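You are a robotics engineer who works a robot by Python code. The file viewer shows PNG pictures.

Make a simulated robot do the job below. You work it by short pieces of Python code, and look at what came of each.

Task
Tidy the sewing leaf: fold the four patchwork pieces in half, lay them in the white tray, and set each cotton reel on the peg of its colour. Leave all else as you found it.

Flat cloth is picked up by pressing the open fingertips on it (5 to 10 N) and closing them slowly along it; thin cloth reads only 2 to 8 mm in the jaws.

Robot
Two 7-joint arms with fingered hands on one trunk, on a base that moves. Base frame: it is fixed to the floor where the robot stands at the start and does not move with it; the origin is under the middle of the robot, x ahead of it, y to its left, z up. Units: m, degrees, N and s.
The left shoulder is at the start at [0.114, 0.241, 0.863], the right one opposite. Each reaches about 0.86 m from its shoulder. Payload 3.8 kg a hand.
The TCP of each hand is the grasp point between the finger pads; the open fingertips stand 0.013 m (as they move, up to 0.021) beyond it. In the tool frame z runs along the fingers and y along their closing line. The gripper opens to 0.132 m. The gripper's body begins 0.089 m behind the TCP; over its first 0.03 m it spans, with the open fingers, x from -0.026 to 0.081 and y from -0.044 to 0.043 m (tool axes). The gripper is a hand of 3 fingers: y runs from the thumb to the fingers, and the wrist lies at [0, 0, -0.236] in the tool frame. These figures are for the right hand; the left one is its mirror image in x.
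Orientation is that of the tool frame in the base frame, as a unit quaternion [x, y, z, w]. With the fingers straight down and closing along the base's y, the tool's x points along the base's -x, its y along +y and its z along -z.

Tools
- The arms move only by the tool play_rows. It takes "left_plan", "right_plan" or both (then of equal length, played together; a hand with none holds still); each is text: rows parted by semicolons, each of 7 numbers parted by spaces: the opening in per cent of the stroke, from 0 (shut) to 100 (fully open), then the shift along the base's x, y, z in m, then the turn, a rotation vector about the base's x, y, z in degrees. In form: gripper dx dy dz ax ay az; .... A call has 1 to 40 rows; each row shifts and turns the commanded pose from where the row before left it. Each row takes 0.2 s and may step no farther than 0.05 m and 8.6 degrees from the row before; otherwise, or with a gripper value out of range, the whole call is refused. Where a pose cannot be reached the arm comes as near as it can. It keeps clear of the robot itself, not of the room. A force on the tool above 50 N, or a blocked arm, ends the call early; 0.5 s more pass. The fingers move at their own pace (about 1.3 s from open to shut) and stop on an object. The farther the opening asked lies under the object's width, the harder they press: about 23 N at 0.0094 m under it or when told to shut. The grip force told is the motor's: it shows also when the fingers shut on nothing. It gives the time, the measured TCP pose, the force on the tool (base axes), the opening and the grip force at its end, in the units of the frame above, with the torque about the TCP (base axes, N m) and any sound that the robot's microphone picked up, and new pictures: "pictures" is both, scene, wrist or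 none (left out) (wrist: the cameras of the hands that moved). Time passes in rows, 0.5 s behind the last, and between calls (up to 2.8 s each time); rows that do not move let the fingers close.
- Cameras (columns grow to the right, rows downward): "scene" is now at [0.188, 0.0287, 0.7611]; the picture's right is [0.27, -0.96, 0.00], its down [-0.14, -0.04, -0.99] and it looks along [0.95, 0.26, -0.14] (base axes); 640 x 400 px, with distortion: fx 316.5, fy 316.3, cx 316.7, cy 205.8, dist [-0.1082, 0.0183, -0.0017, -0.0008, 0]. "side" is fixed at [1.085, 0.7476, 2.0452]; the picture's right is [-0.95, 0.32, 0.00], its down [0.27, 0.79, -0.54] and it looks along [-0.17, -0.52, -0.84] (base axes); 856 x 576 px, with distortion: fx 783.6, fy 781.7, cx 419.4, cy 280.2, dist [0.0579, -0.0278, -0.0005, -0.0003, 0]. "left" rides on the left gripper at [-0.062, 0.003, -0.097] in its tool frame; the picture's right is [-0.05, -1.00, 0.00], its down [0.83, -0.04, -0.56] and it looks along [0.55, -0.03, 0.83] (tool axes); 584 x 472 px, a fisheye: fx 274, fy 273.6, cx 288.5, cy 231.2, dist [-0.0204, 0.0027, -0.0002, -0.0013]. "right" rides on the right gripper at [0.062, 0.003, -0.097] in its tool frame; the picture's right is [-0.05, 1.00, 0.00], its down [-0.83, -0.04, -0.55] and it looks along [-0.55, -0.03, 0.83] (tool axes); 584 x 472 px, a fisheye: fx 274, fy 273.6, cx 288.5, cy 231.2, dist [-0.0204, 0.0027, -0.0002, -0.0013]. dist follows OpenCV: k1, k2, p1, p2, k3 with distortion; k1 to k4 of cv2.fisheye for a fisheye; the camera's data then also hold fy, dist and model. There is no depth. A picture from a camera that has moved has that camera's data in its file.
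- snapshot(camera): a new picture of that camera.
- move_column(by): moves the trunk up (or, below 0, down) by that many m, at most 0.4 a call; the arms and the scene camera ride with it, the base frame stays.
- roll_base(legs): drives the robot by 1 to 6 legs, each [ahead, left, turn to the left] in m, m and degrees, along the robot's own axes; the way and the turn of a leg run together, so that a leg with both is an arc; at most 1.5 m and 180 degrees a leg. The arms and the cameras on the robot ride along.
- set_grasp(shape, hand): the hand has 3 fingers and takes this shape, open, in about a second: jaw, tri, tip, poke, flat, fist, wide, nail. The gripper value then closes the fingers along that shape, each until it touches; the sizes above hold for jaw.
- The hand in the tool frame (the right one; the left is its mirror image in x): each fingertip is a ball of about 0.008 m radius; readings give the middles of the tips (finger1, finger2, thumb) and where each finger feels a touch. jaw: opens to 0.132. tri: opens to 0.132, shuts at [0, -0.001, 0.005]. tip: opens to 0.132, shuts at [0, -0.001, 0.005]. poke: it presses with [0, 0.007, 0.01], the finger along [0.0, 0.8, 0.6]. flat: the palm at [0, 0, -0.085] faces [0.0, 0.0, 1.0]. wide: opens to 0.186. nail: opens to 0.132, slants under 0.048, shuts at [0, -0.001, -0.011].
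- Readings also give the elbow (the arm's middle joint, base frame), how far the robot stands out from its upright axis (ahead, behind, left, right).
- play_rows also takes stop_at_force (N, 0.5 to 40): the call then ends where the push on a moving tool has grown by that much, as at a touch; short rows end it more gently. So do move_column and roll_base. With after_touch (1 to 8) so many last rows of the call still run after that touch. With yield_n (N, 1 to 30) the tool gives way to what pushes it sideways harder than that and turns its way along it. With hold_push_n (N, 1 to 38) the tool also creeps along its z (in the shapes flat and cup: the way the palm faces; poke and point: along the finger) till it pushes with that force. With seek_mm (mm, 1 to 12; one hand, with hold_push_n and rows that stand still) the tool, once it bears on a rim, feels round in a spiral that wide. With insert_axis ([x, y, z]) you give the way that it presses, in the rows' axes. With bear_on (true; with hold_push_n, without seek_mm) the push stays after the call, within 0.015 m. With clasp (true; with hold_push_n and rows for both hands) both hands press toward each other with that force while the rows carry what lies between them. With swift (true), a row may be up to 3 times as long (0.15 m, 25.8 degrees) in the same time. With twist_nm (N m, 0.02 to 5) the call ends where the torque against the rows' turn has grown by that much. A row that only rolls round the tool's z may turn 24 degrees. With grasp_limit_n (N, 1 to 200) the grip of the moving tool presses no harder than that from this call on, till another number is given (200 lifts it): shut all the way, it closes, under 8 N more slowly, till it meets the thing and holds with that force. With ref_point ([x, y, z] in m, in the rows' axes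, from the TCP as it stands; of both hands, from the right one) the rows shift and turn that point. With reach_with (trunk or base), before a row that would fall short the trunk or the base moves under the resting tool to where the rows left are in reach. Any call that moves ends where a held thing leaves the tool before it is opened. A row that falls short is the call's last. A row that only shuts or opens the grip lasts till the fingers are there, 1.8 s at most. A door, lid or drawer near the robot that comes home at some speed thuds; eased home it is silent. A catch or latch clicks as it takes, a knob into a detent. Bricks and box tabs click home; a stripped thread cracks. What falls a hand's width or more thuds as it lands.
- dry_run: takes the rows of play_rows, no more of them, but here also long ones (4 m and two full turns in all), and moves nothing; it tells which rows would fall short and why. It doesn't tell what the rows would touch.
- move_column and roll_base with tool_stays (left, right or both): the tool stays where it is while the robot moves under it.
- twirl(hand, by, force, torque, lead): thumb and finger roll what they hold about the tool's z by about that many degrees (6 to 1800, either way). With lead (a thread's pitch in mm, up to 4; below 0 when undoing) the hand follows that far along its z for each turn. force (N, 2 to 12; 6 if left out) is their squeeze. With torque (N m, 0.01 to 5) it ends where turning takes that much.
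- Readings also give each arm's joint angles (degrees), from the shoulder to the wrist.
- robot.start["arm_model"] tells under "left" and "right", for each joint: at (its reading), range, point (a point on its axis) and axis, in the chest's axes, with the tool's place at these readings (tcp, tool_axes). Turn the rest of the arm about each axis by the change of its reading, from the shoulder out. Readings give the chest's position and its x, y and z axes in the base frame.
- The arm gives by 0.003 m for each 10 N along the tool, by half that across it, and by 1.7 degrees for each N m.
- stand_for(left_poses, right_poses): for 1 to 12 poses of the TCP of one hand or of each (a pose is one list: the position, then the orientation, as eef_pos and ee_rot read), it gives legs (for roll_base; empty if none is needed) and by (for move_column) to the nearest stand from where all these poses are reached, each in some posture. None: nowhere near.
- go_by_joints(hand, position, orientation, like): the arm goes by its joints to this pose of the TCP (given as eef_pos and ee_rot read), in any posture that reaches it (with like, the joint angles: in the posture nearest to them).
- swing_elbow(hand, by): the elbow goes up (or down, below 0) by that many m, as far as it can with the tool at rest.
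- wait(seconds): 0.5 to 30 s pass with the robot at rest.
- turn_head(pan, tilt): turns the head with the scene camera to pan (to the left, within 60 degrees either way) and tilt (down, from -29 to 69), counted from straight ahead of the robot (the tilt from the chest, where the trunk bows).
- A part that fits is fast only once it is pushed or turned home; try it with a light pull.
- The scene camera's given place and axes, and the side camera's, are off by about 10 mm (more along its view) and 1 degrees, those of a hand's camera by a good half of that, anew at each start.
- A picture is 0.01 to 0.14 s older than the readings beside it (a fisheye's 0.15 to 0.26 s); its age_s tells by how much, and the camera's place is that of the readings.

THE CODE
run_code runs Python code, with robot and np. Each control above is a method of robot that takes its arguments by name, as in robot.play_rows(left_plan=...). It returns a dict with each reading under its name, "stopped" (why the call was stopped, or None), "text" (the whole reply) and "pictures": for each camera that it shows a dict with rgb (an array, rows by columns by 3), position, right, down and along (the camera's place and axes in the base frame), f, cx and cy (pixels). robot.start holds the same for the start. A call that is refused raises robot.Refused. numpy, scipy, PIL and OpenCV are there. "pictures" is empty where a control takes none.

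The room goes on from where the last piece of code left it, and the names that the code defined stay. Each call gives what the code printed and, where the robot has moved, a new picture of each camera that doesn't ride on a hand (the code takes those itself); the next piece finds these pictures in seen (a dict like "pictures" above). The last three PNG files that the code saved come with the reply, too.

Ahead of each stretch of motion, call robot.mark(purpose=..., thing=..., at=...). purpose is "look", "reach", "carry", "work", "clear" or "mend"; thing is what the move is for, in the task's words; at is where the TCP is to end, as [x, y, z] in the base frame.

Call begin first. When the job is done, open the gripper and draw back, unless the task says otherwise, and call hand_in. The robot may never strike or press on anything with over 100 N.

Request:
begin()

```text
The code runs in /workdir/runs/start0.
time_s: 0.0
left_eef_pos: [0.3609, 0.3312, 0.8329]
left_ee_rot: [0.0, 1.0, 0.001, 0.0]
left_contact_force: [-0.1, 0.9, -0.4]
left_moment: [-0.02, -0.01, 0.01]
left_opening: 0.1316
left_gripper_force: 0.0
left_shape: jaw
left_fingertips: [[-0.012, 0.074, 0.0053], [0.0117, 0.0732, 0.0053], [0.0, -0.0751, 0.004]]
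left_joint angles: [51.1, 103.1, 29.2, 126.0, -57.1, 114.2, -31.6]
left_elbow: [0.2013, 0.5426, 0.9326]
right_eef_pos: [0.5485, -0.0379, 0.8793]
right_ee_rot: [0.0, 1.0, 0.0, 0.001]
right_contact_force: [0.3, -0.5, -0.7]
right_moment: [0.01, 0.02, -0.02]
right_opening: 0.132
right_gripper_force: 0.1
right_shape: jaw
right_fingertips: [[0.012, 0.0739, 0.0049], [-0.0118, 0.0742, 0.005], [0.0001, -0.0743, 0.004]]
right_joint angles: [141.8, 44.8, -59.7, 79.2, -77.9, 115.2, 160.9]
right_elbow: [0.4333, -0.283, 0.9858]
trunk travel left (down, up): [-0.175, 0.307]
robot x, y, heading: [0.0038, 0.0006, 0.1]
stands out: [0.595, 0.304, 0.611, 0.356]
chest position: [0.0841, -0.0001, 0.8803]
chest axes: [[0.769, 0.0, -0.6392], [0.0, 1.0, 0.0], [0.6392, 0.0, 0.769]]
head pan, tilt: [15.5, 8.2]
at 0 s; pictures: scene, side
```

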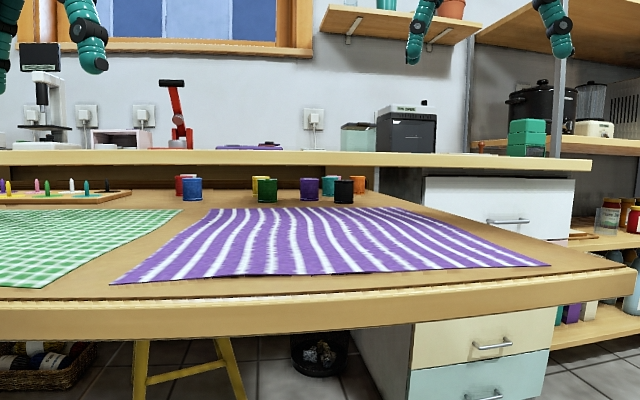

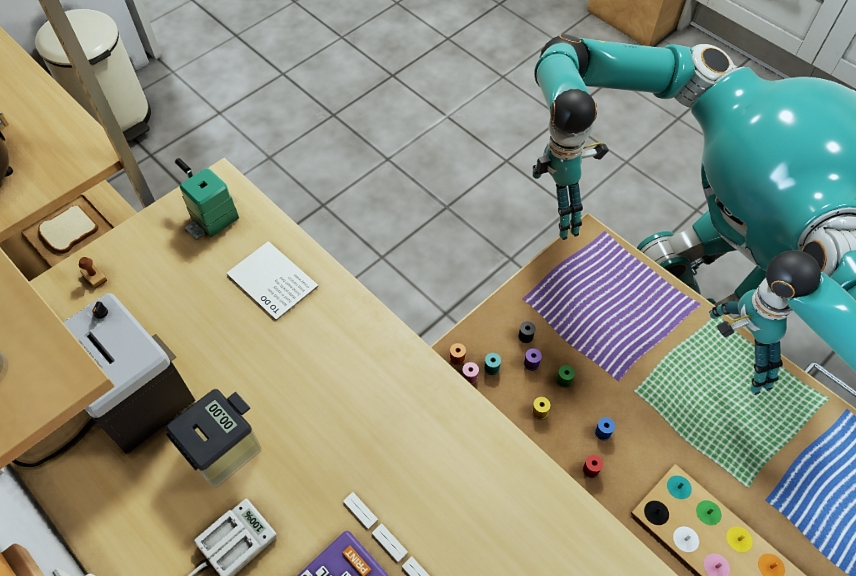

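```python
import numpy as np, cv2, json
from PIL import Image
print(robot.start.keys())
for k,v in robot.start.items():
    if k not in ('pictures','text'): print(k, v)
for k,p in robot.start['pictures'].items():
    print(k, {kk:(vv if kk!='rgb' else vv.shape) for kk,vv in p.items()})
r=robot.snapshot(camera='left'); Image.fromarray(r['pictures']['left']['rgb']).save('l.png')
print({kk:(vv if kk!='rgb' else vv.shape) for kk,vv in r['pictures']['left'].items()})
r2=robot.snapshot(camera='right'); Image.fromarray(r2['pictures']['right']['rgb']).save('r.png')
print({kk:(vv if kk!='rgb' else vv.shape) for kk,vv in r2['pictures']['right'].items()})
```

```text
dict_keys(['stopped', 'text', 'time_s', 'left_eef_pos', 'left_ee_rot', 'left_contact_force', 'left_moment', 'left_opening', 'left_gripper_force', 'left_shape', 'left_fingertips', 'left_joint angles', 'left_elbow', 'right_eef_pos', 'right_ee_rot', 'right_contact_force', 'right_moment', 'right_opening', 'right_gripper_force', 'right_shape', 'right_fingertips', 'right_joint angles', 'right_elbow', 'trunk travel left (down, up)', 'robot x, y, heading', 'stands out', 'chest position', 'chest axes', 'head pan, tilt', 'pictures', 'arm_model'])
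stopped None
time_s 0.0
left_eef_pos [0.3609, 0.3312, 0.8329]
left_ee_rot [0.0, 1.0, 0.001, 0.0]
left_contact_force [-0.1, 0.9, -0.4]
left_moment [-0.02, -0.01, 0.01]
left_opening 0.1316
left_gripper_force 0.0
left_shape jaw
left_fingertips [[-0.012, 0.074, 0.0053], [0.0117, 0.0732, 0.0053], [0.0, -0.0751, 0.004]]
left_joint angles [51.1, 103.1, 29.2, 126.0, -57.1, 114.2, -31.6]
left_elbow [0.2013, 0.5426, 0.9326]
right_eef_pos [0.5485, -0.0379, 0.8793]
right_ee_rot [0.0, 1.0, 0.0, 0.001]
right_contact_force [0.3, -0.5, -0.7]
right_moment [0.01, 0.02, -0.02]
right_opening 0.132
right_gripper_force 0.1
right_shape jaw
right_fingertips [[0.012, 0.0739, 0.0049], [-0.0118, 0.0742, 0.005], [0.0001, -0.0743, 0.004]]
right_joint angles [141.8, 44.8, -59.7, 79.2, -77.9, 115.2, 160.9]
right_elbow [0.4333, -0.283, 0.9858]
trunk travel left (down, up) [-0.175, 0.307]
robot x, y, heading [0.0038, 0.0006, 0.1]
stands out [0.595, 0.304, 0.611, 0.356]
chest position [0.0841, -0.0001, 0.8803]
chest axes [[0.769, 0.0, -0.6392], [0.0, 1.0, 0.0], [0.6392, 0.0, 0.769]]
head pan, tilt [15.5, 8.2]
arm_model {'left': {'at': [51.12, 103.14, 29.18, 126.01, -57.12, 114.24, -31.56], 'range': [[-66.0, 170.0], [-23.0, 147.0], [-147.0, 147.0], [2.0, 144.0], [-164.0, 164.0], [-115.0, 115.0], [-172.0, 172.0]], 'point': [[0.02, 0.1739, 0.0], [0.0359, 0.2407, 0.0073], [0.0412, 0.3341, 0.0317], [0.0586, 0.5445, 0.1168], [0.0728, 0.4891, 0.1985], [0.094, 0.3319, 0.3241], [0.1292, 0.3319, 0.2818]], 'axis': [[0.0, -0.9553, -0.2955], [0.6277, -0.23, 0.7437], [-0.0549, -0.966, -0.2525], [0.984, -0.0095, -0.1779], [-0.1047, 0.7769, -0.6209], [0.6552, 0.5236, 0.5446], [-0.6392, -0.0001, 0.769]], 'slides': [False, False, False, False, False, False, False], 'tcp': [0.2451, 0.3319, 0.1424], 'tool_axes': [[-0.769, -0.0002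, -0.6392], [-0.0002, 1.0, -0.0001], [0.6392, 0.0001, -0.769]]}, 'right': {'at': [141.78, 44.85, -59.66, 79.23, -77.92, 115.16, 160.85], 'range': [[-66.0, 170.0], [-23.0, 147.0], [-147.0, 147.0], [2.0, 144.0], [-164.0, 164.0], [-115.0, 115.0], [-172.0, 172.0]], 'point': [[0.02, -0.1739, 0.0], [0.0326, -0.2321, 0.0348], [0.0856, -0.2552, 0.1124], [0.2049, -0.2817, 0.3044], [0.2174, -0.2123, 0.3749], [0.2085, -0.0393, 0.4794], [0.2437, -0.0393, 0.4372]], 'axis': [[0.0, -0.9553, 0.2955], [0.7857, -0.1828, -0.591], [0.5479, -0.2378, 0.802], [-0.8231, -0.3242, 0.4662], [-0.044, 0.855, 0.5167], [-0.7259, 0.328, -0.6046], [0.64, 0.0, -0.7684]], 'slides': [False, False, False, False, False, False, False], 'tcp': [0.3598, -0.0393, 0.2978], 'tool_axes': [[-0.7684, 0.0, -0.64], [0.0, 1.0, 0.0], [0.64, 0.0, -0.7684]]}}
scene {'position': array([0.188 , 0.0287, 0.7611]), 'right': array([ 0.2669, -0.9637,  0.    ]), 'down': array([-0.1367, -0.0379, -0.9899]), 'along': array([ 0.954 ,  0.2642, -0.1418]), 'f': 316.5, 'cx': 316.7, 'cy': 205.8, 'fy': 316.3, 'dist': array([-0.1082,  0.0183, -0.0017, -0.0008,  0.    ]), 'model': 'radial', 'age_s': 0.032, 'rgb': (400, 640, 3)}
right {'position': array([ 0.4862, -0.0367,  0.9772]), 'right': array([ 0.0527,  0.9986, -0.0011]), 'down': array([ 0.8308, -0.0431,  0.5549]), 'along': array([ 0.5541, -0.0302, -0.8319]), 'f': 274.0, 'cx': 288.5, 'cy': 231.2, 'fy': 273.6, 'dist': array([-0.0204,  0.0027, -0.0002, -0.0013]), 'model': 'fisheye', 'age_s': 0.192, 'rgb': (472, 584, 3)}
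left {'position': array([0.424 , 0.3336, 0.9305]), 'right': array([ 5.200e-02, -9.986e-01, -4.000e-04]), 'down': array([-0.8304, -0.0434,  0.5555]), 'along': array([-0.5548, -0.0286, -0.8315]), 'f': 274.0, 'cx': 288.5, 'cy': 231.2, 'fy': 273.6, 'dist': array([-0.0204,  0.0027, -0.0002, -0.0013]), 'model': 'fisheye', 'age_s': 0.178, 'rgb': (472, 584, 3)}
side {'position': array([1.085 , 0.7476, 2.0452]), 'right': array([-0.947 ,  0.3213,  0.    ]), 'down': array([ 0.2697,  0.7947, -0.5439]), 'along': array([-0.1748, -0.515 , -0.8392]), 'f': 783.6, 'cx': 419.4, 'cy': 280.2, 'fy': 781.7, 'dist': array([ 0.0579, -0.0278, -0.0005, -0.0003,  0.    ]), 'model': 'radial', 'age_s': 0.074, 'rgb': (576, 856, 3)}
{'position': array([0.424 , 0.3336, 0.9305]), 'right': array([ 5.200e-02, -9.986e-01, -4.000e-04]), 'down': array([-0.8304, -0.0434,  0.5555]), 'along': array([-0.5548, -0.0286, -0.8315]), 'f': 274.0, 'cx': 288.5, 'cy': 231.2, 'fy': 273.6, 'dist': array([-0.0204,  0.0027, -0.0002, -0.0013]), 'model': 'fisheye', 'age_s': 0.178, 'rgb': (472, 584, 3)}
{'position': array([ 0.4862, -0.0367,  0.9772]), 'right': array([ 0.0527,  0.9986, -0.0011]), 'down': array([ 0.8308, -0.0431,  0.5549]), 'along': array([ 0.5541, -0.0302, -0.8319]), 'f': 274.0, 'cx': 288.5, 'cy': 231.2, 'fy': 273.6, 'dist': array([-0.0204,  0.0027, -0.0002, -0.0013]), 'model': 'fisheye', 'age_s': 0.192, 'rgb': (472, 584, 3)}
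at 0 s; pictures: l.png, r.png
```

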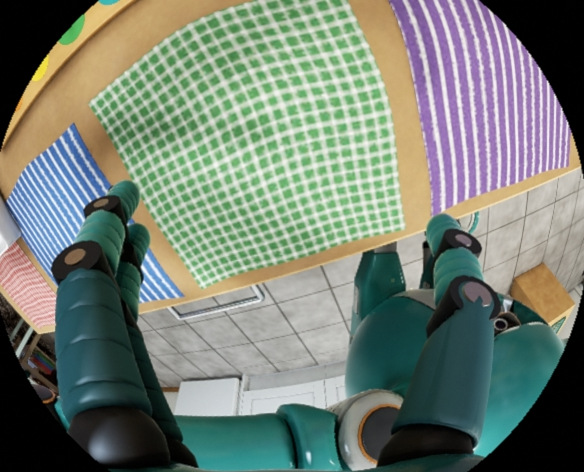

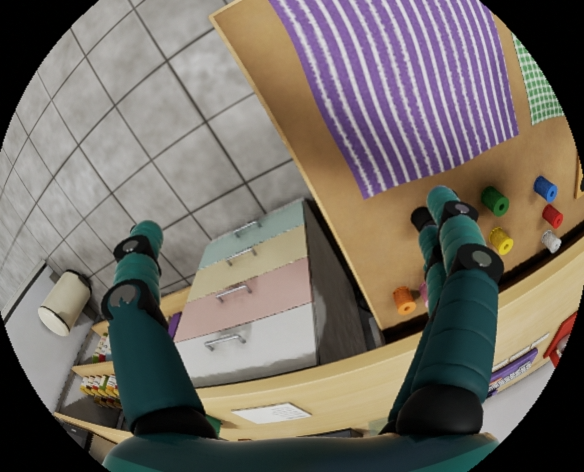

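```python
from scipy.spatial.transform import Rotation as Rot
def K(p): return np.array([[p['f'],0,p['cx']],[0,p.get('fy',p['f']),p['cy']],[0,0,1.]])
def Rc(p): return np.array([p['right'],p['down'],p['along']])
def ray(p,uv):
    uv=np.array(uv,float).reshape(-1,1,2)
    if p['model']=='fisheye': n=cv2.fisheye.undistortPoints(uv,K(p),np.array(p['dist'],float).reshape(4,1))
    else: n=cv2.undistortPointsIter(uv,K(p),np.array(p['dist'],float),None,None,(3,100,1e-9)) if hasattr(cv2,'undistortPointsIter') else cv2.undistortPoints(uv,K(p),np.array(p['dist'],float))
    n=n.reshape(-1,2); d=np.c_[n,np.ones(len(n))]@Rc(p)
    return d/np.linalg.norm(d,axis=1)[:,None]
def onz(p,uv,z):
    d=ray(p,uv); o=np.array(p['position']); t=(z-o[2])/d[:,2]
    return o+d*t[:,None]
def proj(p,X):
    X=np.array(X,float).reshape(-1,3); c=(X-np.array(p['position']))@Rc(p).T
    if p['model']=='fisheye':
        r=np.hypot(c[:,0],c[:,1]); th=np.arctan2(r,c[:,2]); k=p['dist']
        td=th*(1+k[0]*th**2+k[1]*th**4+k[2]*th**6+k[3]*th**8)
        s=td/np.maximum(r,1e-12)
        return np.c_[p['f']*c[:,0]*s+p['cx'],p['fy']*c[:,1]*s+p['cy']]
    uv,_=cv2.projectPoints(c.reshape(-1,1,3),np.zeros(3),np.zeros(3),K(p),np.array(p['dist'],float))
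    return uv.reshape(-1,2)
def tri(obs):
    A=np.zeros((3,3));b=np.zeros(3)
    for p,uv in obs:
        d=ray(p,uv)[0];M=np.eye(3)-np.outer(d,d);A+=M;b+=M@np.array(p['position'])
    X=np.linalg.solve(A,b)
    return X,[np.round(proj(p,X)[0]-np.array(uv),1) for p,uv in obs]
def crop(p,box,s,name):
    im=Image.fromarray(p['rgb'] if isinstance(p,dict) else p).crop(box); im=im.resize((int(im.width*s),int(im.height*s)),Image.LANCZOS); im.save(name)
def save(p,name,s=1):
    im=Image.fromarray(p['rgb']); 
    if s!=1: im=im.resize((int(im.width*s),int(im.height*s)),Image.LANCZOS)
    im.save(name)
np.set_printoptions(precision=4,suppress=True,linewidth=160)
S0=robot.start['pictures']['scene']; D0=robot.start['pictures']['side']; L0=r['pictures']['left']; R0=r2['pictures']['right']
robot.mark(purpose='look',thing='sewing leaf',at=[0.3609,0.3312,0.8329])
h=robot.turn_head(pan=55,tilt=10)
S1=h['pictures']['scene']; save(S1,'s1.png',2)
print(h['text'])
crop(D0,(420,200,856,576),3,'d.png')
```

```text
time_s: 1.2
left_eef_pos: [0.3609, 0.3312, 0.8329]
left_ee_rot: [0.0, 1.0, 0.001, 0.0]
left_contact_force: [0.5, 0.0, 0.1]
left_moment: [0.01, 0.0, 0.02]
left_opening: 0.1316
left_gripper_force: 0.0
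left_shape: jaw
left_fingertips: [[-0.012, 0.074, 0.0053], [0.0117, 0.0732, 0.0053], [0.0, -0.0751, 0.004]]
left_joint angles: [51.1, 103.1, 29.2, 126.0, -57.1, 114.2, -31.6]
left_elbow: [0.2013, 0.5426, 0.9326]
right_eef_pos: [0.5486, -0.0379, 0.8793]
right_ee_rot: [0.0, 1.0, 0.0, 0.001]
right_contact_force: [-0.3, -1.4, -0.1]
right_moment: [-0.02, 0.01, 0.01]
right_opening: 0.132
right_gripper_force: 0.1
right_shape: jaw
right_fingertips: [[0.012, 0.0739, 0.0049], [-0.0118, 0.0742, 0.005], [0.0001, -0.0743, 0.004]]
right_joint angles: [141.8, 44.9, -59.7, 79.2, -77.9, 115.2, 160.9]
right_elbow: [0.4333, -0.283, 0.9858]
trunk travel left (down, up): [-0.175, 0.307]
robot x, y, heading: [0.0038, 0.0006, 0.1]
stands out: [0.595, 0.304, 0.611, 0.356]
chest position: [0.0841, -0.0001, 0.8803]
chest axes: [[0.769, 0.0, -0.6392], [0.0, 1.0, 0.0], [0.6392, 0.0, 0.769]]
head pan, tilt: [34.3, 22.9]
cut short: leg 1
at 1 s; pictures: scene, side, s1.png, d.png
```

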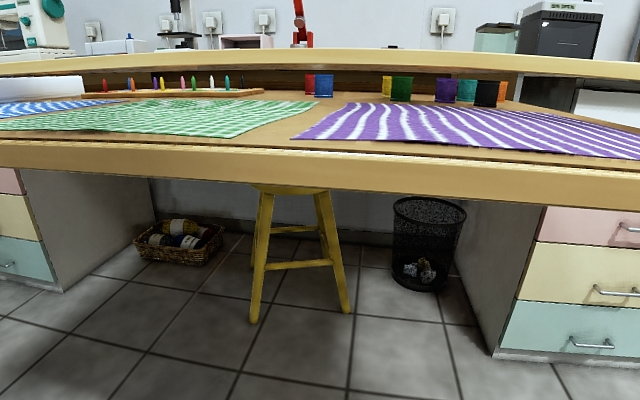

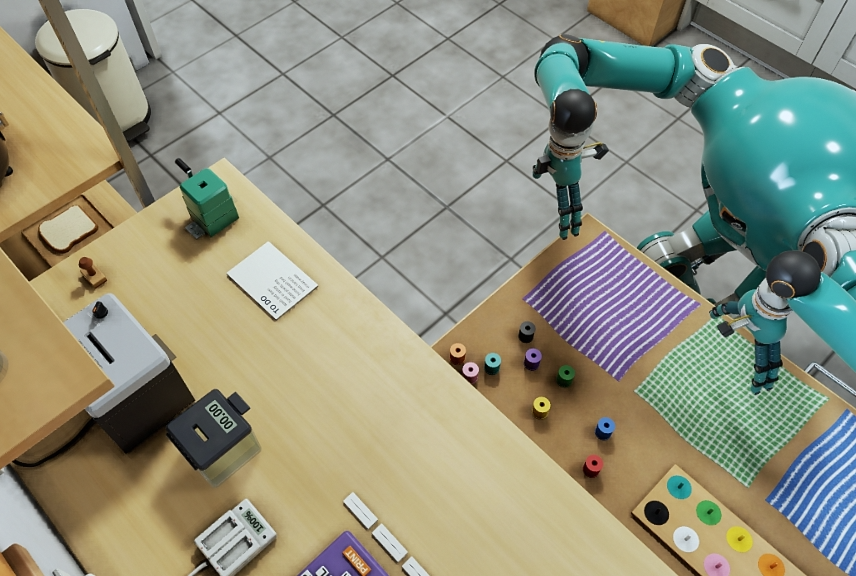

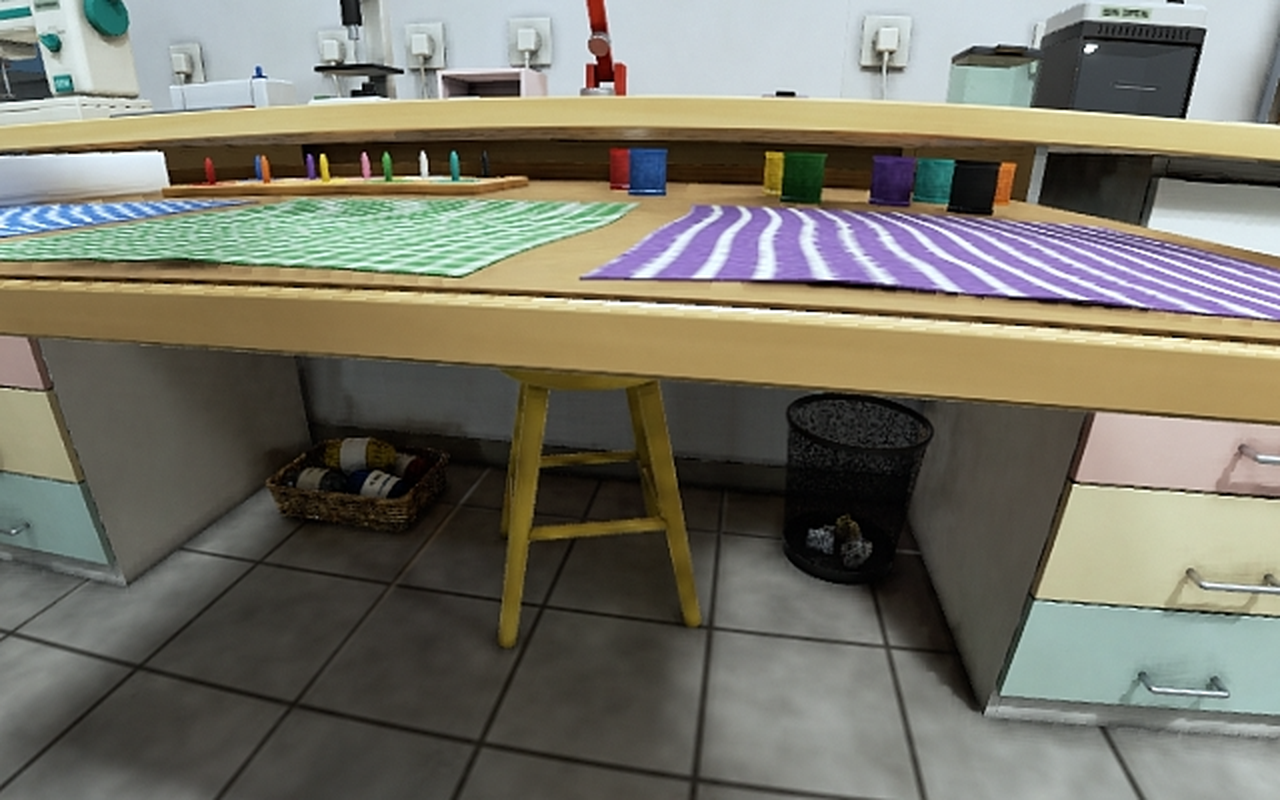

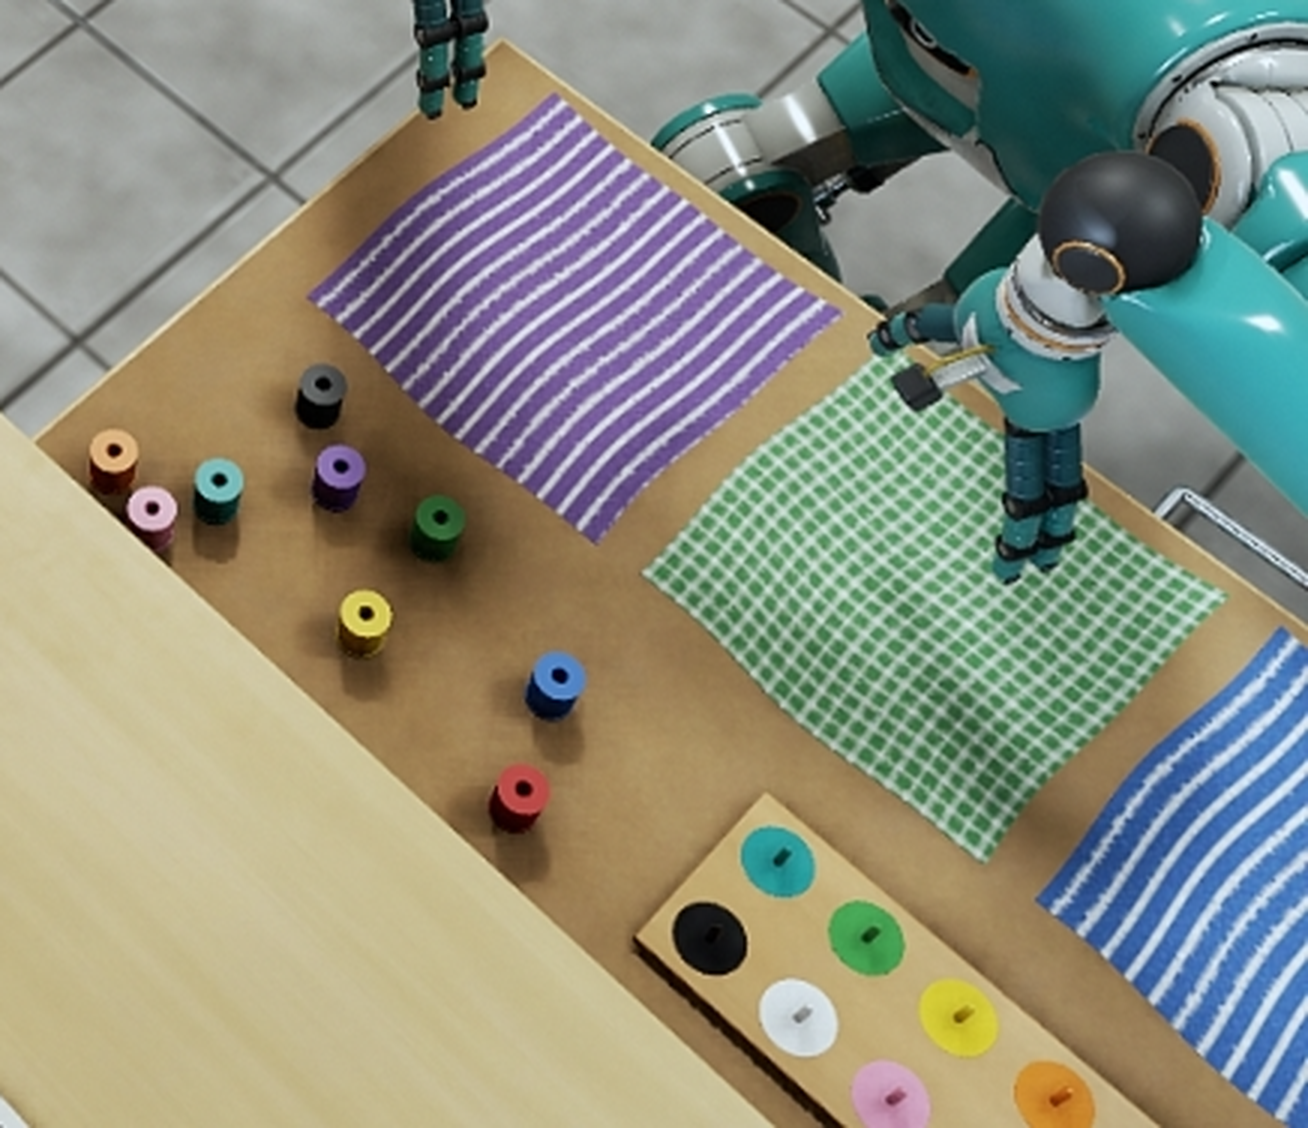

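```python
print(h['stopped']); print({k:v for k,v in S1.items() if k!='rgb'})
def d3(u,v): return (420+ (u+0.5)/3-0.5, 200+(v+0.5)/3-0.5)
# purple corners
P={'p_nearR':[(D0,d3(556,93)),(S0,(550,265.5))],
 'p_nearL':[(D0,d3(843,313)),(S0,(109,284)),(S1,(290.5,138.5)),(L0,(433,216))],
 'p_farL':[(D0,d3(597,545)),(S0,(212,208.5)),(S1,(347,102)),(R0,(519,134))],
 'p_farR':[(D0,d3(307,298)),(S0,(396,207)),(R0,(364,199))],
 'g_farR':[(D0,d3(642,573)),(S0,(181,209.5)),(S1,(319,101.5)),(R0,(532,125))],
 'g_farL':[(D0,d3(986,862)),(L0,(90,103))],
 'g_nearL':[(D0,d3(1228,597)),(L0,(203,288))],
 'blue_top':[(D0,d3(559,676)),(S0,(192,178)),(S1,(324,74.5)),(R0,(552,193))],
}
for k,o in P.items(): print(k,*tri(o))
crop(R0,(340,100,584,350),4,'r.png')
crop(L0,(0,0,292,350),3,'l.png')
```

```text
None
{'position': array([0.1723, 0.06  , 0.7333]), 'right': array([ 0.5633, -0.8263,  0.    ]), 'down': array([-0.322 , -0.2195, -0.9209]), 'along': array([ 0.7609,  0.5187, -0.3898]), 'f': 316.5, 'cx': 316.7, 'cy': 205.8, 'fy': 316.3, 'dist': array([-0.1082,  0.0183, -0.0017, -0.0008,  0.    ]), 'model': 'radial', 'age_s': 0.052}
p_nearR [ 0.393  -0.0654  0.7011] [array([0.2, 1.7]), array([ 5.7, -2.7])]
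p_nearL [0.2961 0.163  0.7016] [array([0.3, 3. ]), array([2.5, 0.9]), array([-4.1,  1.7]), array([5.7, 2.8])]
p_farL [0.5283 0.2592 0.7029] [array([-1.8,  0.9]), array([ 0.4, -0.9]), array([-1.2, -1.8]), array([-0.9, -2.8])]
p_farR [0.6265 0.0378 0.7029] [array([0.3, 2.3]), array([-0. , -3.2]), array([-3.6, -1.8])]
g_farR [0.51   0.2876 0.7028] [array([-0.9,  1.9]), array([ 3.3, -0.7]), array([-0.6, -1.4]), array([ 0.4, -3.4])]
g_farL [0.4123 0.5126 0.7178] [array([0.2, 0. ]), array([ 0.1, -0.2])]
g_nearL [0.1941 0.4187 0.7201] [array([-1.7,  2.2]), array([1.6, 4. ])]
blue_top [0.5991 0.3397 0.7347] [array([-0.9,  0.2]), array([1. , 0.5]), array([-1.2, -1.3]), array([ 0., -1.])]
at 1 s; pictures: r.png, l.png
```

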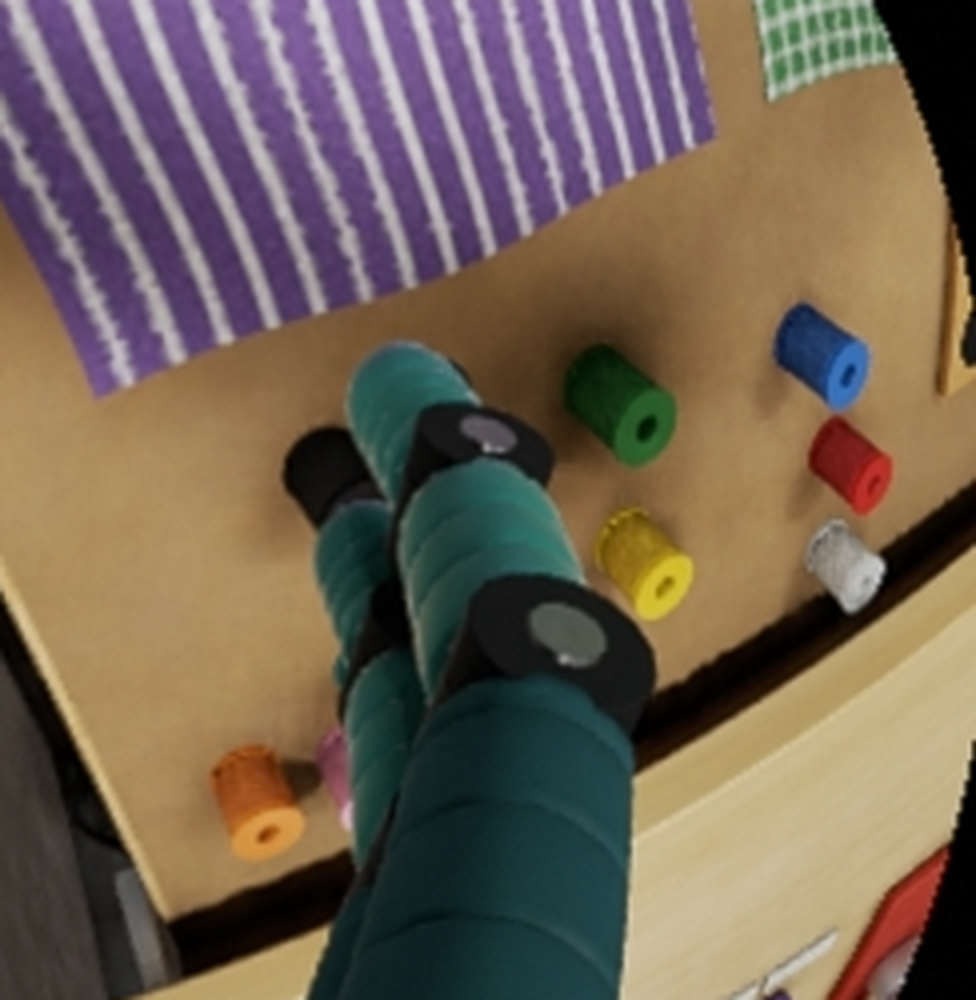

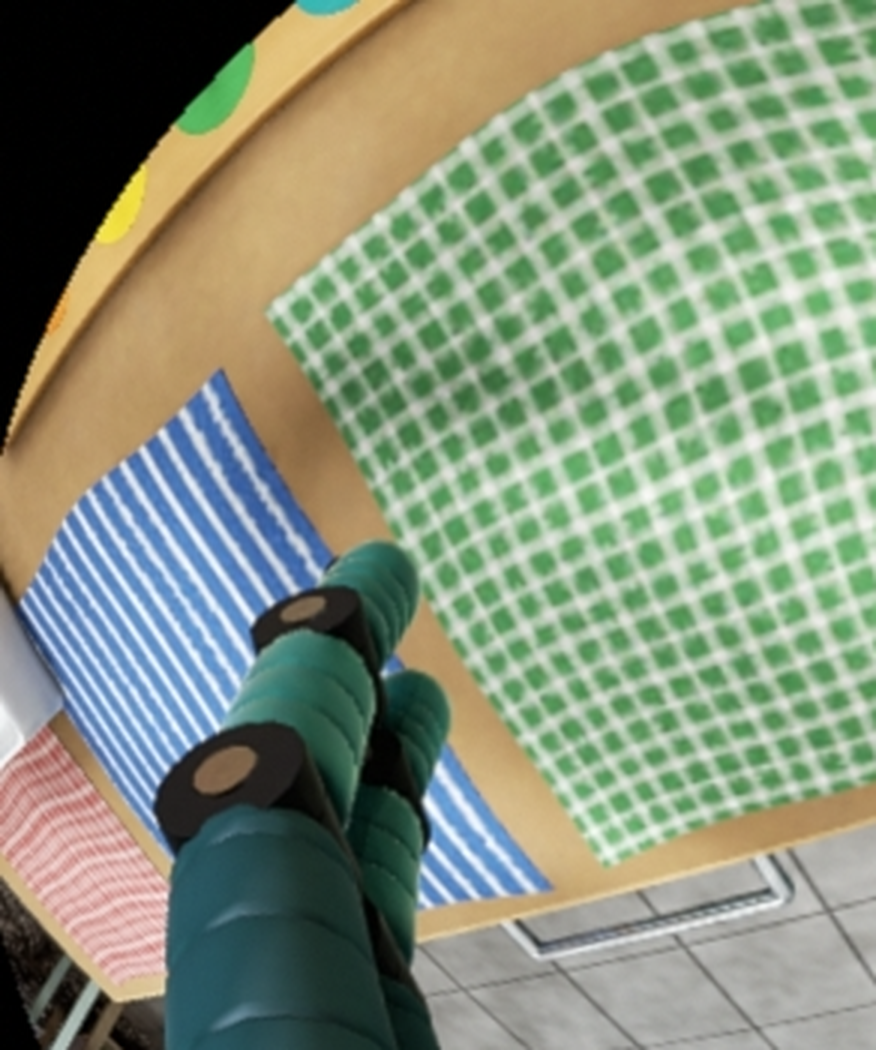

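```python
robot.mark(purpose='look',thing='sewing leaf',at=[0.3609,0.3312,0.8329])
h=robot.move_column(by=0.26,tool_stays='both')
print(h['text'])
S2=robot.snapshot(camera='scene')['pictures']['scene']; save(S2,'s1.png',2)
print({k:v for k,v in S2.items() if k!='rgb'})
```

```text
time_s: 5.8
left_eef_pos: [0.3608, 0.3326, 0.832]
left_ee_rot: [0.0, 1.0, 0.001, -0.001]
left_contact_force: [0.2, 0.6, -0.4]
left_moment: [-0.01, 0.04, -0.04]
left_opening: 0.1316
left_gripper_force: 0.1
left_shape: jaw
left_fingertips: [[-0.012, 0.074, 0.0053], [0.0117, 0.0732, 0.0053], [0.0, -0.0751, 0.004]]
left_joint angles: [33.0, 76.0, -18.7, 126.6, -104.0, 94.6, -40.4]
left_elbow: [0.1456, 0.5383, 1.0519]
right_eef_pos: [0.5487, -0.0382, 0.8777]
right_ee_rot: [0.0, 1.0, 0.0, 0.001]
right_contact_force: [-0.4, 0.9, 0.2]
right_moment: [0.0, 0.01, 0.01]
right_opening: 0.132
right_gripper_force: 0.0
right_shape: jaw
right_fingertips: [[0.012, 0.0739, 0.0049], [-0.0118, 0.0742, 0.005], [0.0001, -0.0743, 0.004]]
right_joint angles: [100.9, 35.5, -75.2, 76.0, -91.4, 86.4, 151.8]
right_elbow: [0.3795, -0.287, 1.1352]
trunk travel left (down, up): [-0.435, 0.047]
robot x, y, heading: [0.0038, 0.0006, 0.1]
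stands out: [0.598, 0.28, 0.614, 0.353]
chest position: [0.019, 0.0004, 1.1394]
chest axes: [[0.95, 0.0, -0.3122], [0.0, 1.0, 0.0], [0.3122, 0.0, 0.95]]
head pan, tilt: [34.3, 22.9]
{'position': array([0.1923, 0.06  , 1.0087]), 'right': array([ 0.5634, -0.8262, -0.0001]), 'down': array([-0.3222, -0.2196, -0.9208]), 'along': array([ 0.7608,  0.5188, -0.3899]), 'f': 316.5, 'cx': 316.7, 'cy': 205.8, 'fy': 316.3, 'dist': array([-0.1082,  0.0183, -0.0017, -0.0008,  0.    ]), 'model': 'radial', 'age_s': 0.049}
at 6 s; pictures: scene, side, s1.png
```

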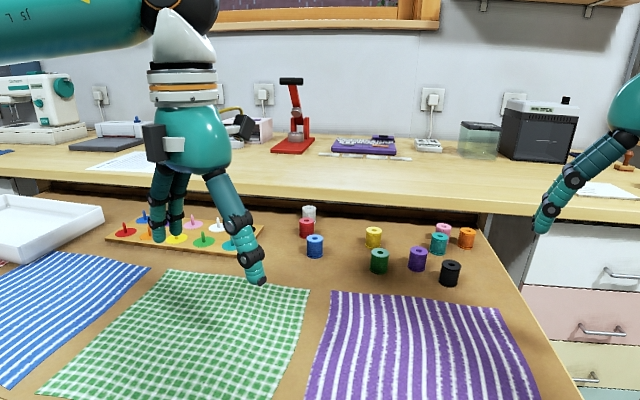

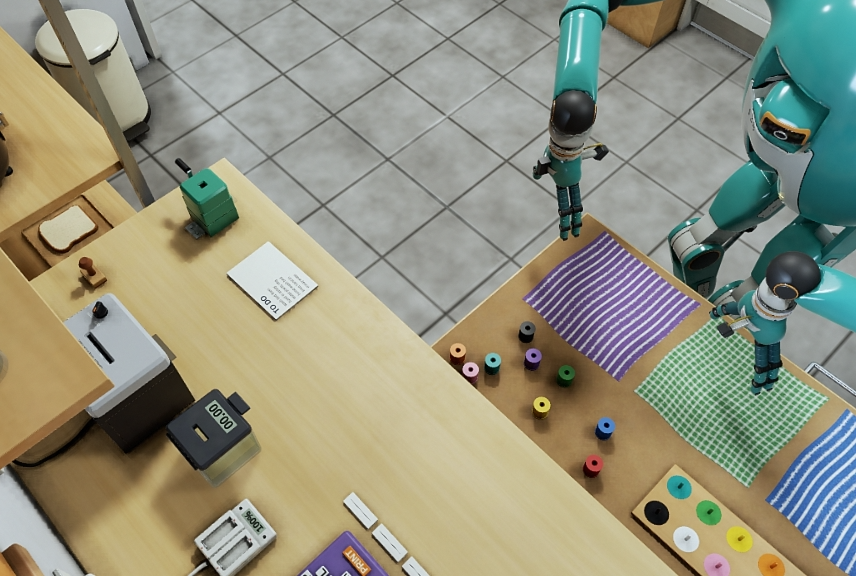

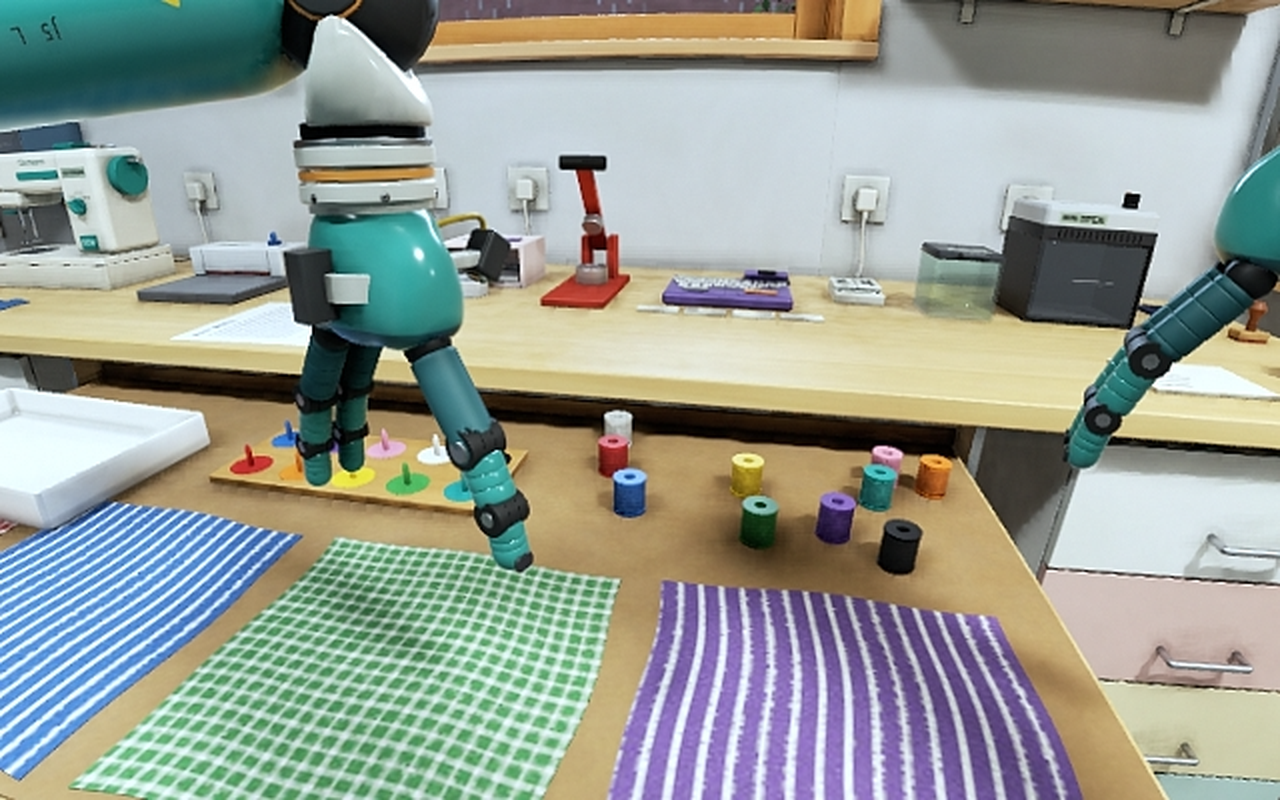

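```python
D2=seen['side']
h=robot.turn_head(pan=60,tilt=14)
print(h['text'][-200:])
S3=h['pictures']['scene']; save(S3,'s1.png',2)
print({k:v for k,v in S3.items() if k!='rgb'})
```

```text
nds out: [0.598, 0.28, 0.614, 0.353]
chest position: [0.0189, 0.0004, 1.1394]
chest axes: [[0.9501, 0.0, -0.3121], [0.0, 1.0, 0.0], [0.3121, 0.0, 0.9501]]
head pan, tilt: [45.9, 14.1]
cut short: leg 1
{'position': array([0.1795, 0.0775, 1.0254]), 'right': array([ 0.7176, -0.6965,  0.    ]), 'down': array([-0.1692, -0.1743, -0.9701]), 'along': array([ 0.6756,  0.6961, -0.2429]), 'f': 316.5, 'cx': 316.7, 'cy': 205.8, 'fy': 316.3, 'dist': array([-0.1082,  0.0183, -0.0017, -0.0008,  0.    ]), 'model': 'radial', 'age_s': 0.045}
at 7 s; pictures: scene, side, s1.png
```

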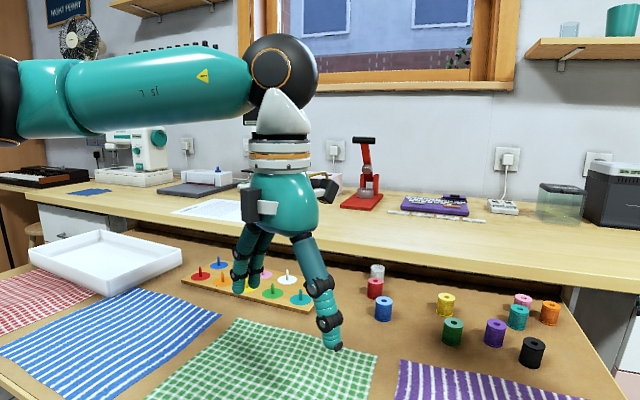

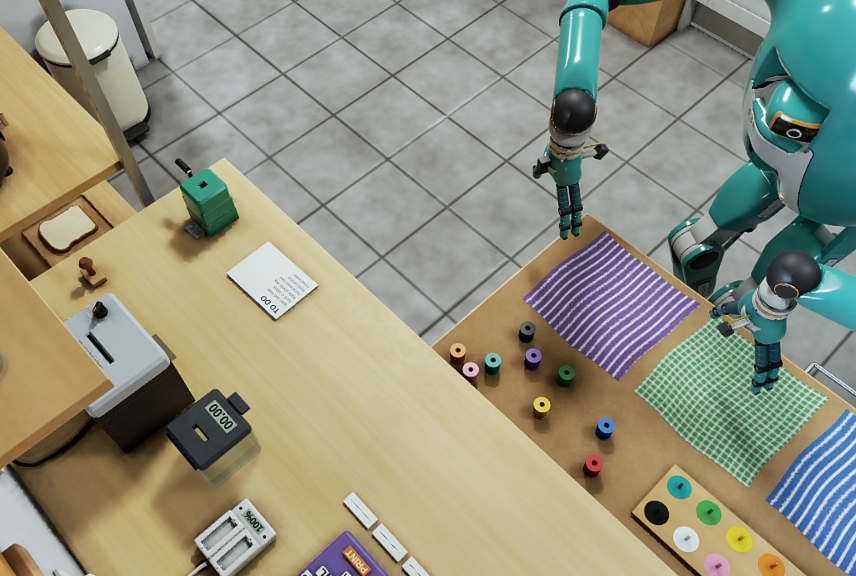

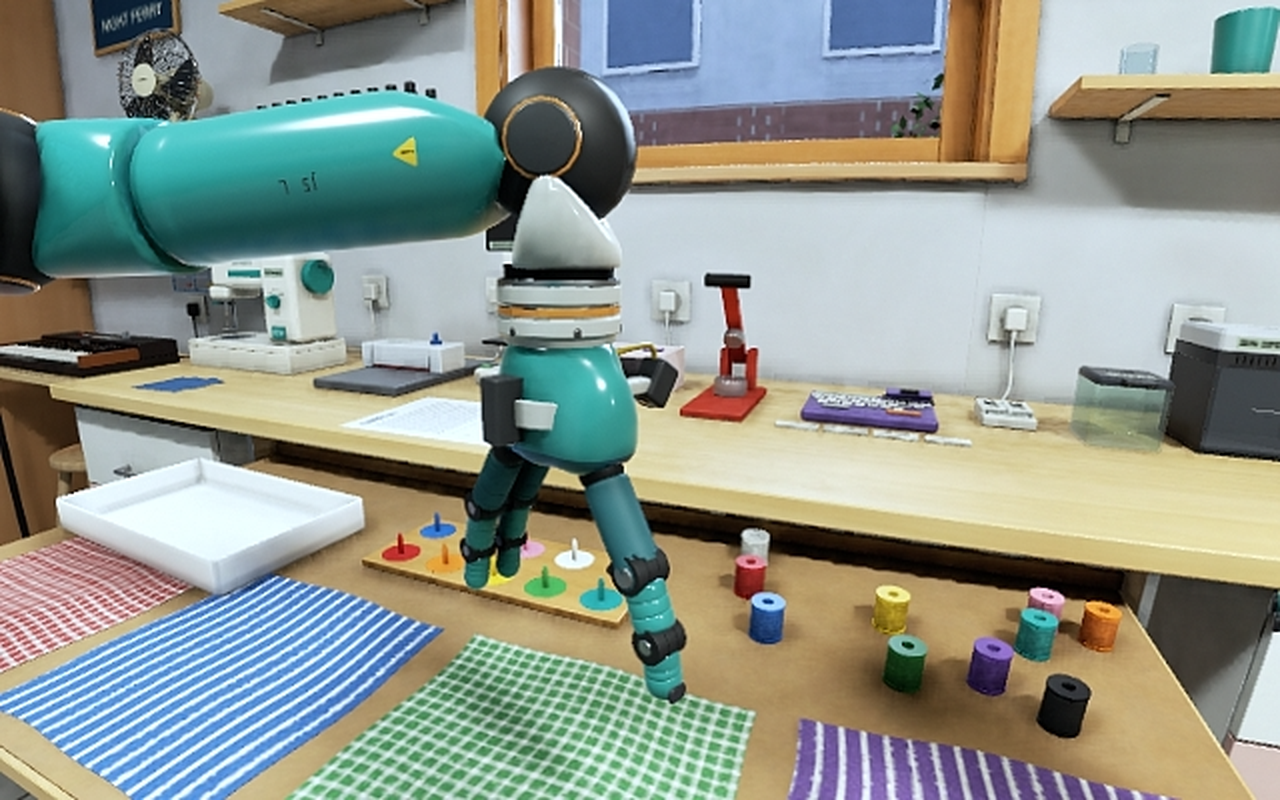

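```python
def grid(p,box,s,name,step=10):
    im=np.array(Image.fromarray(p['rgb']).crop(box).resize((int((box[2]-box[0])*s),int((box[3]-box[1])*s)),Image.BICUBIC))
    im=np.ascontiguousarray(im)
    for x in range((box[0]//step+1)*step,box[2],step):
        X=int((x-box[0]+0.5)*s); cv2.line(im,(X,0),(X,8),(255,255,0),1)
        if x%(2*step)==0: cv2.putText(im,str(x),(X-12,20),0,0.4,(255,255,0),1)
    for y in range((box[1]//step+1)*step,box[3],step):
        Y=int((y-box[1]+0.5)*s); cv2.line(im,(0,Y),(8,Y),(255,255,0),1)
        if y%(2*step)==0: cv2.putText(im,str(y),(10,Y+4),0,0.4,(255,255,0),1)
    Image.fromarray(im).save(name)
def px(box,s): return lambda u,v:(box[0]+(u+0.5)/s-0.5,box[1]+(v+0.5)/s-0.5)
crop(S2,(280,190,520,330),5,'a.png')
crop(S3,(350,250,590,390),5,'b.png')
crop(S3,(0,210,330,380),4,'c.png')
```

```text
at 7 s; pictures: a.png, b.png, c.png
```

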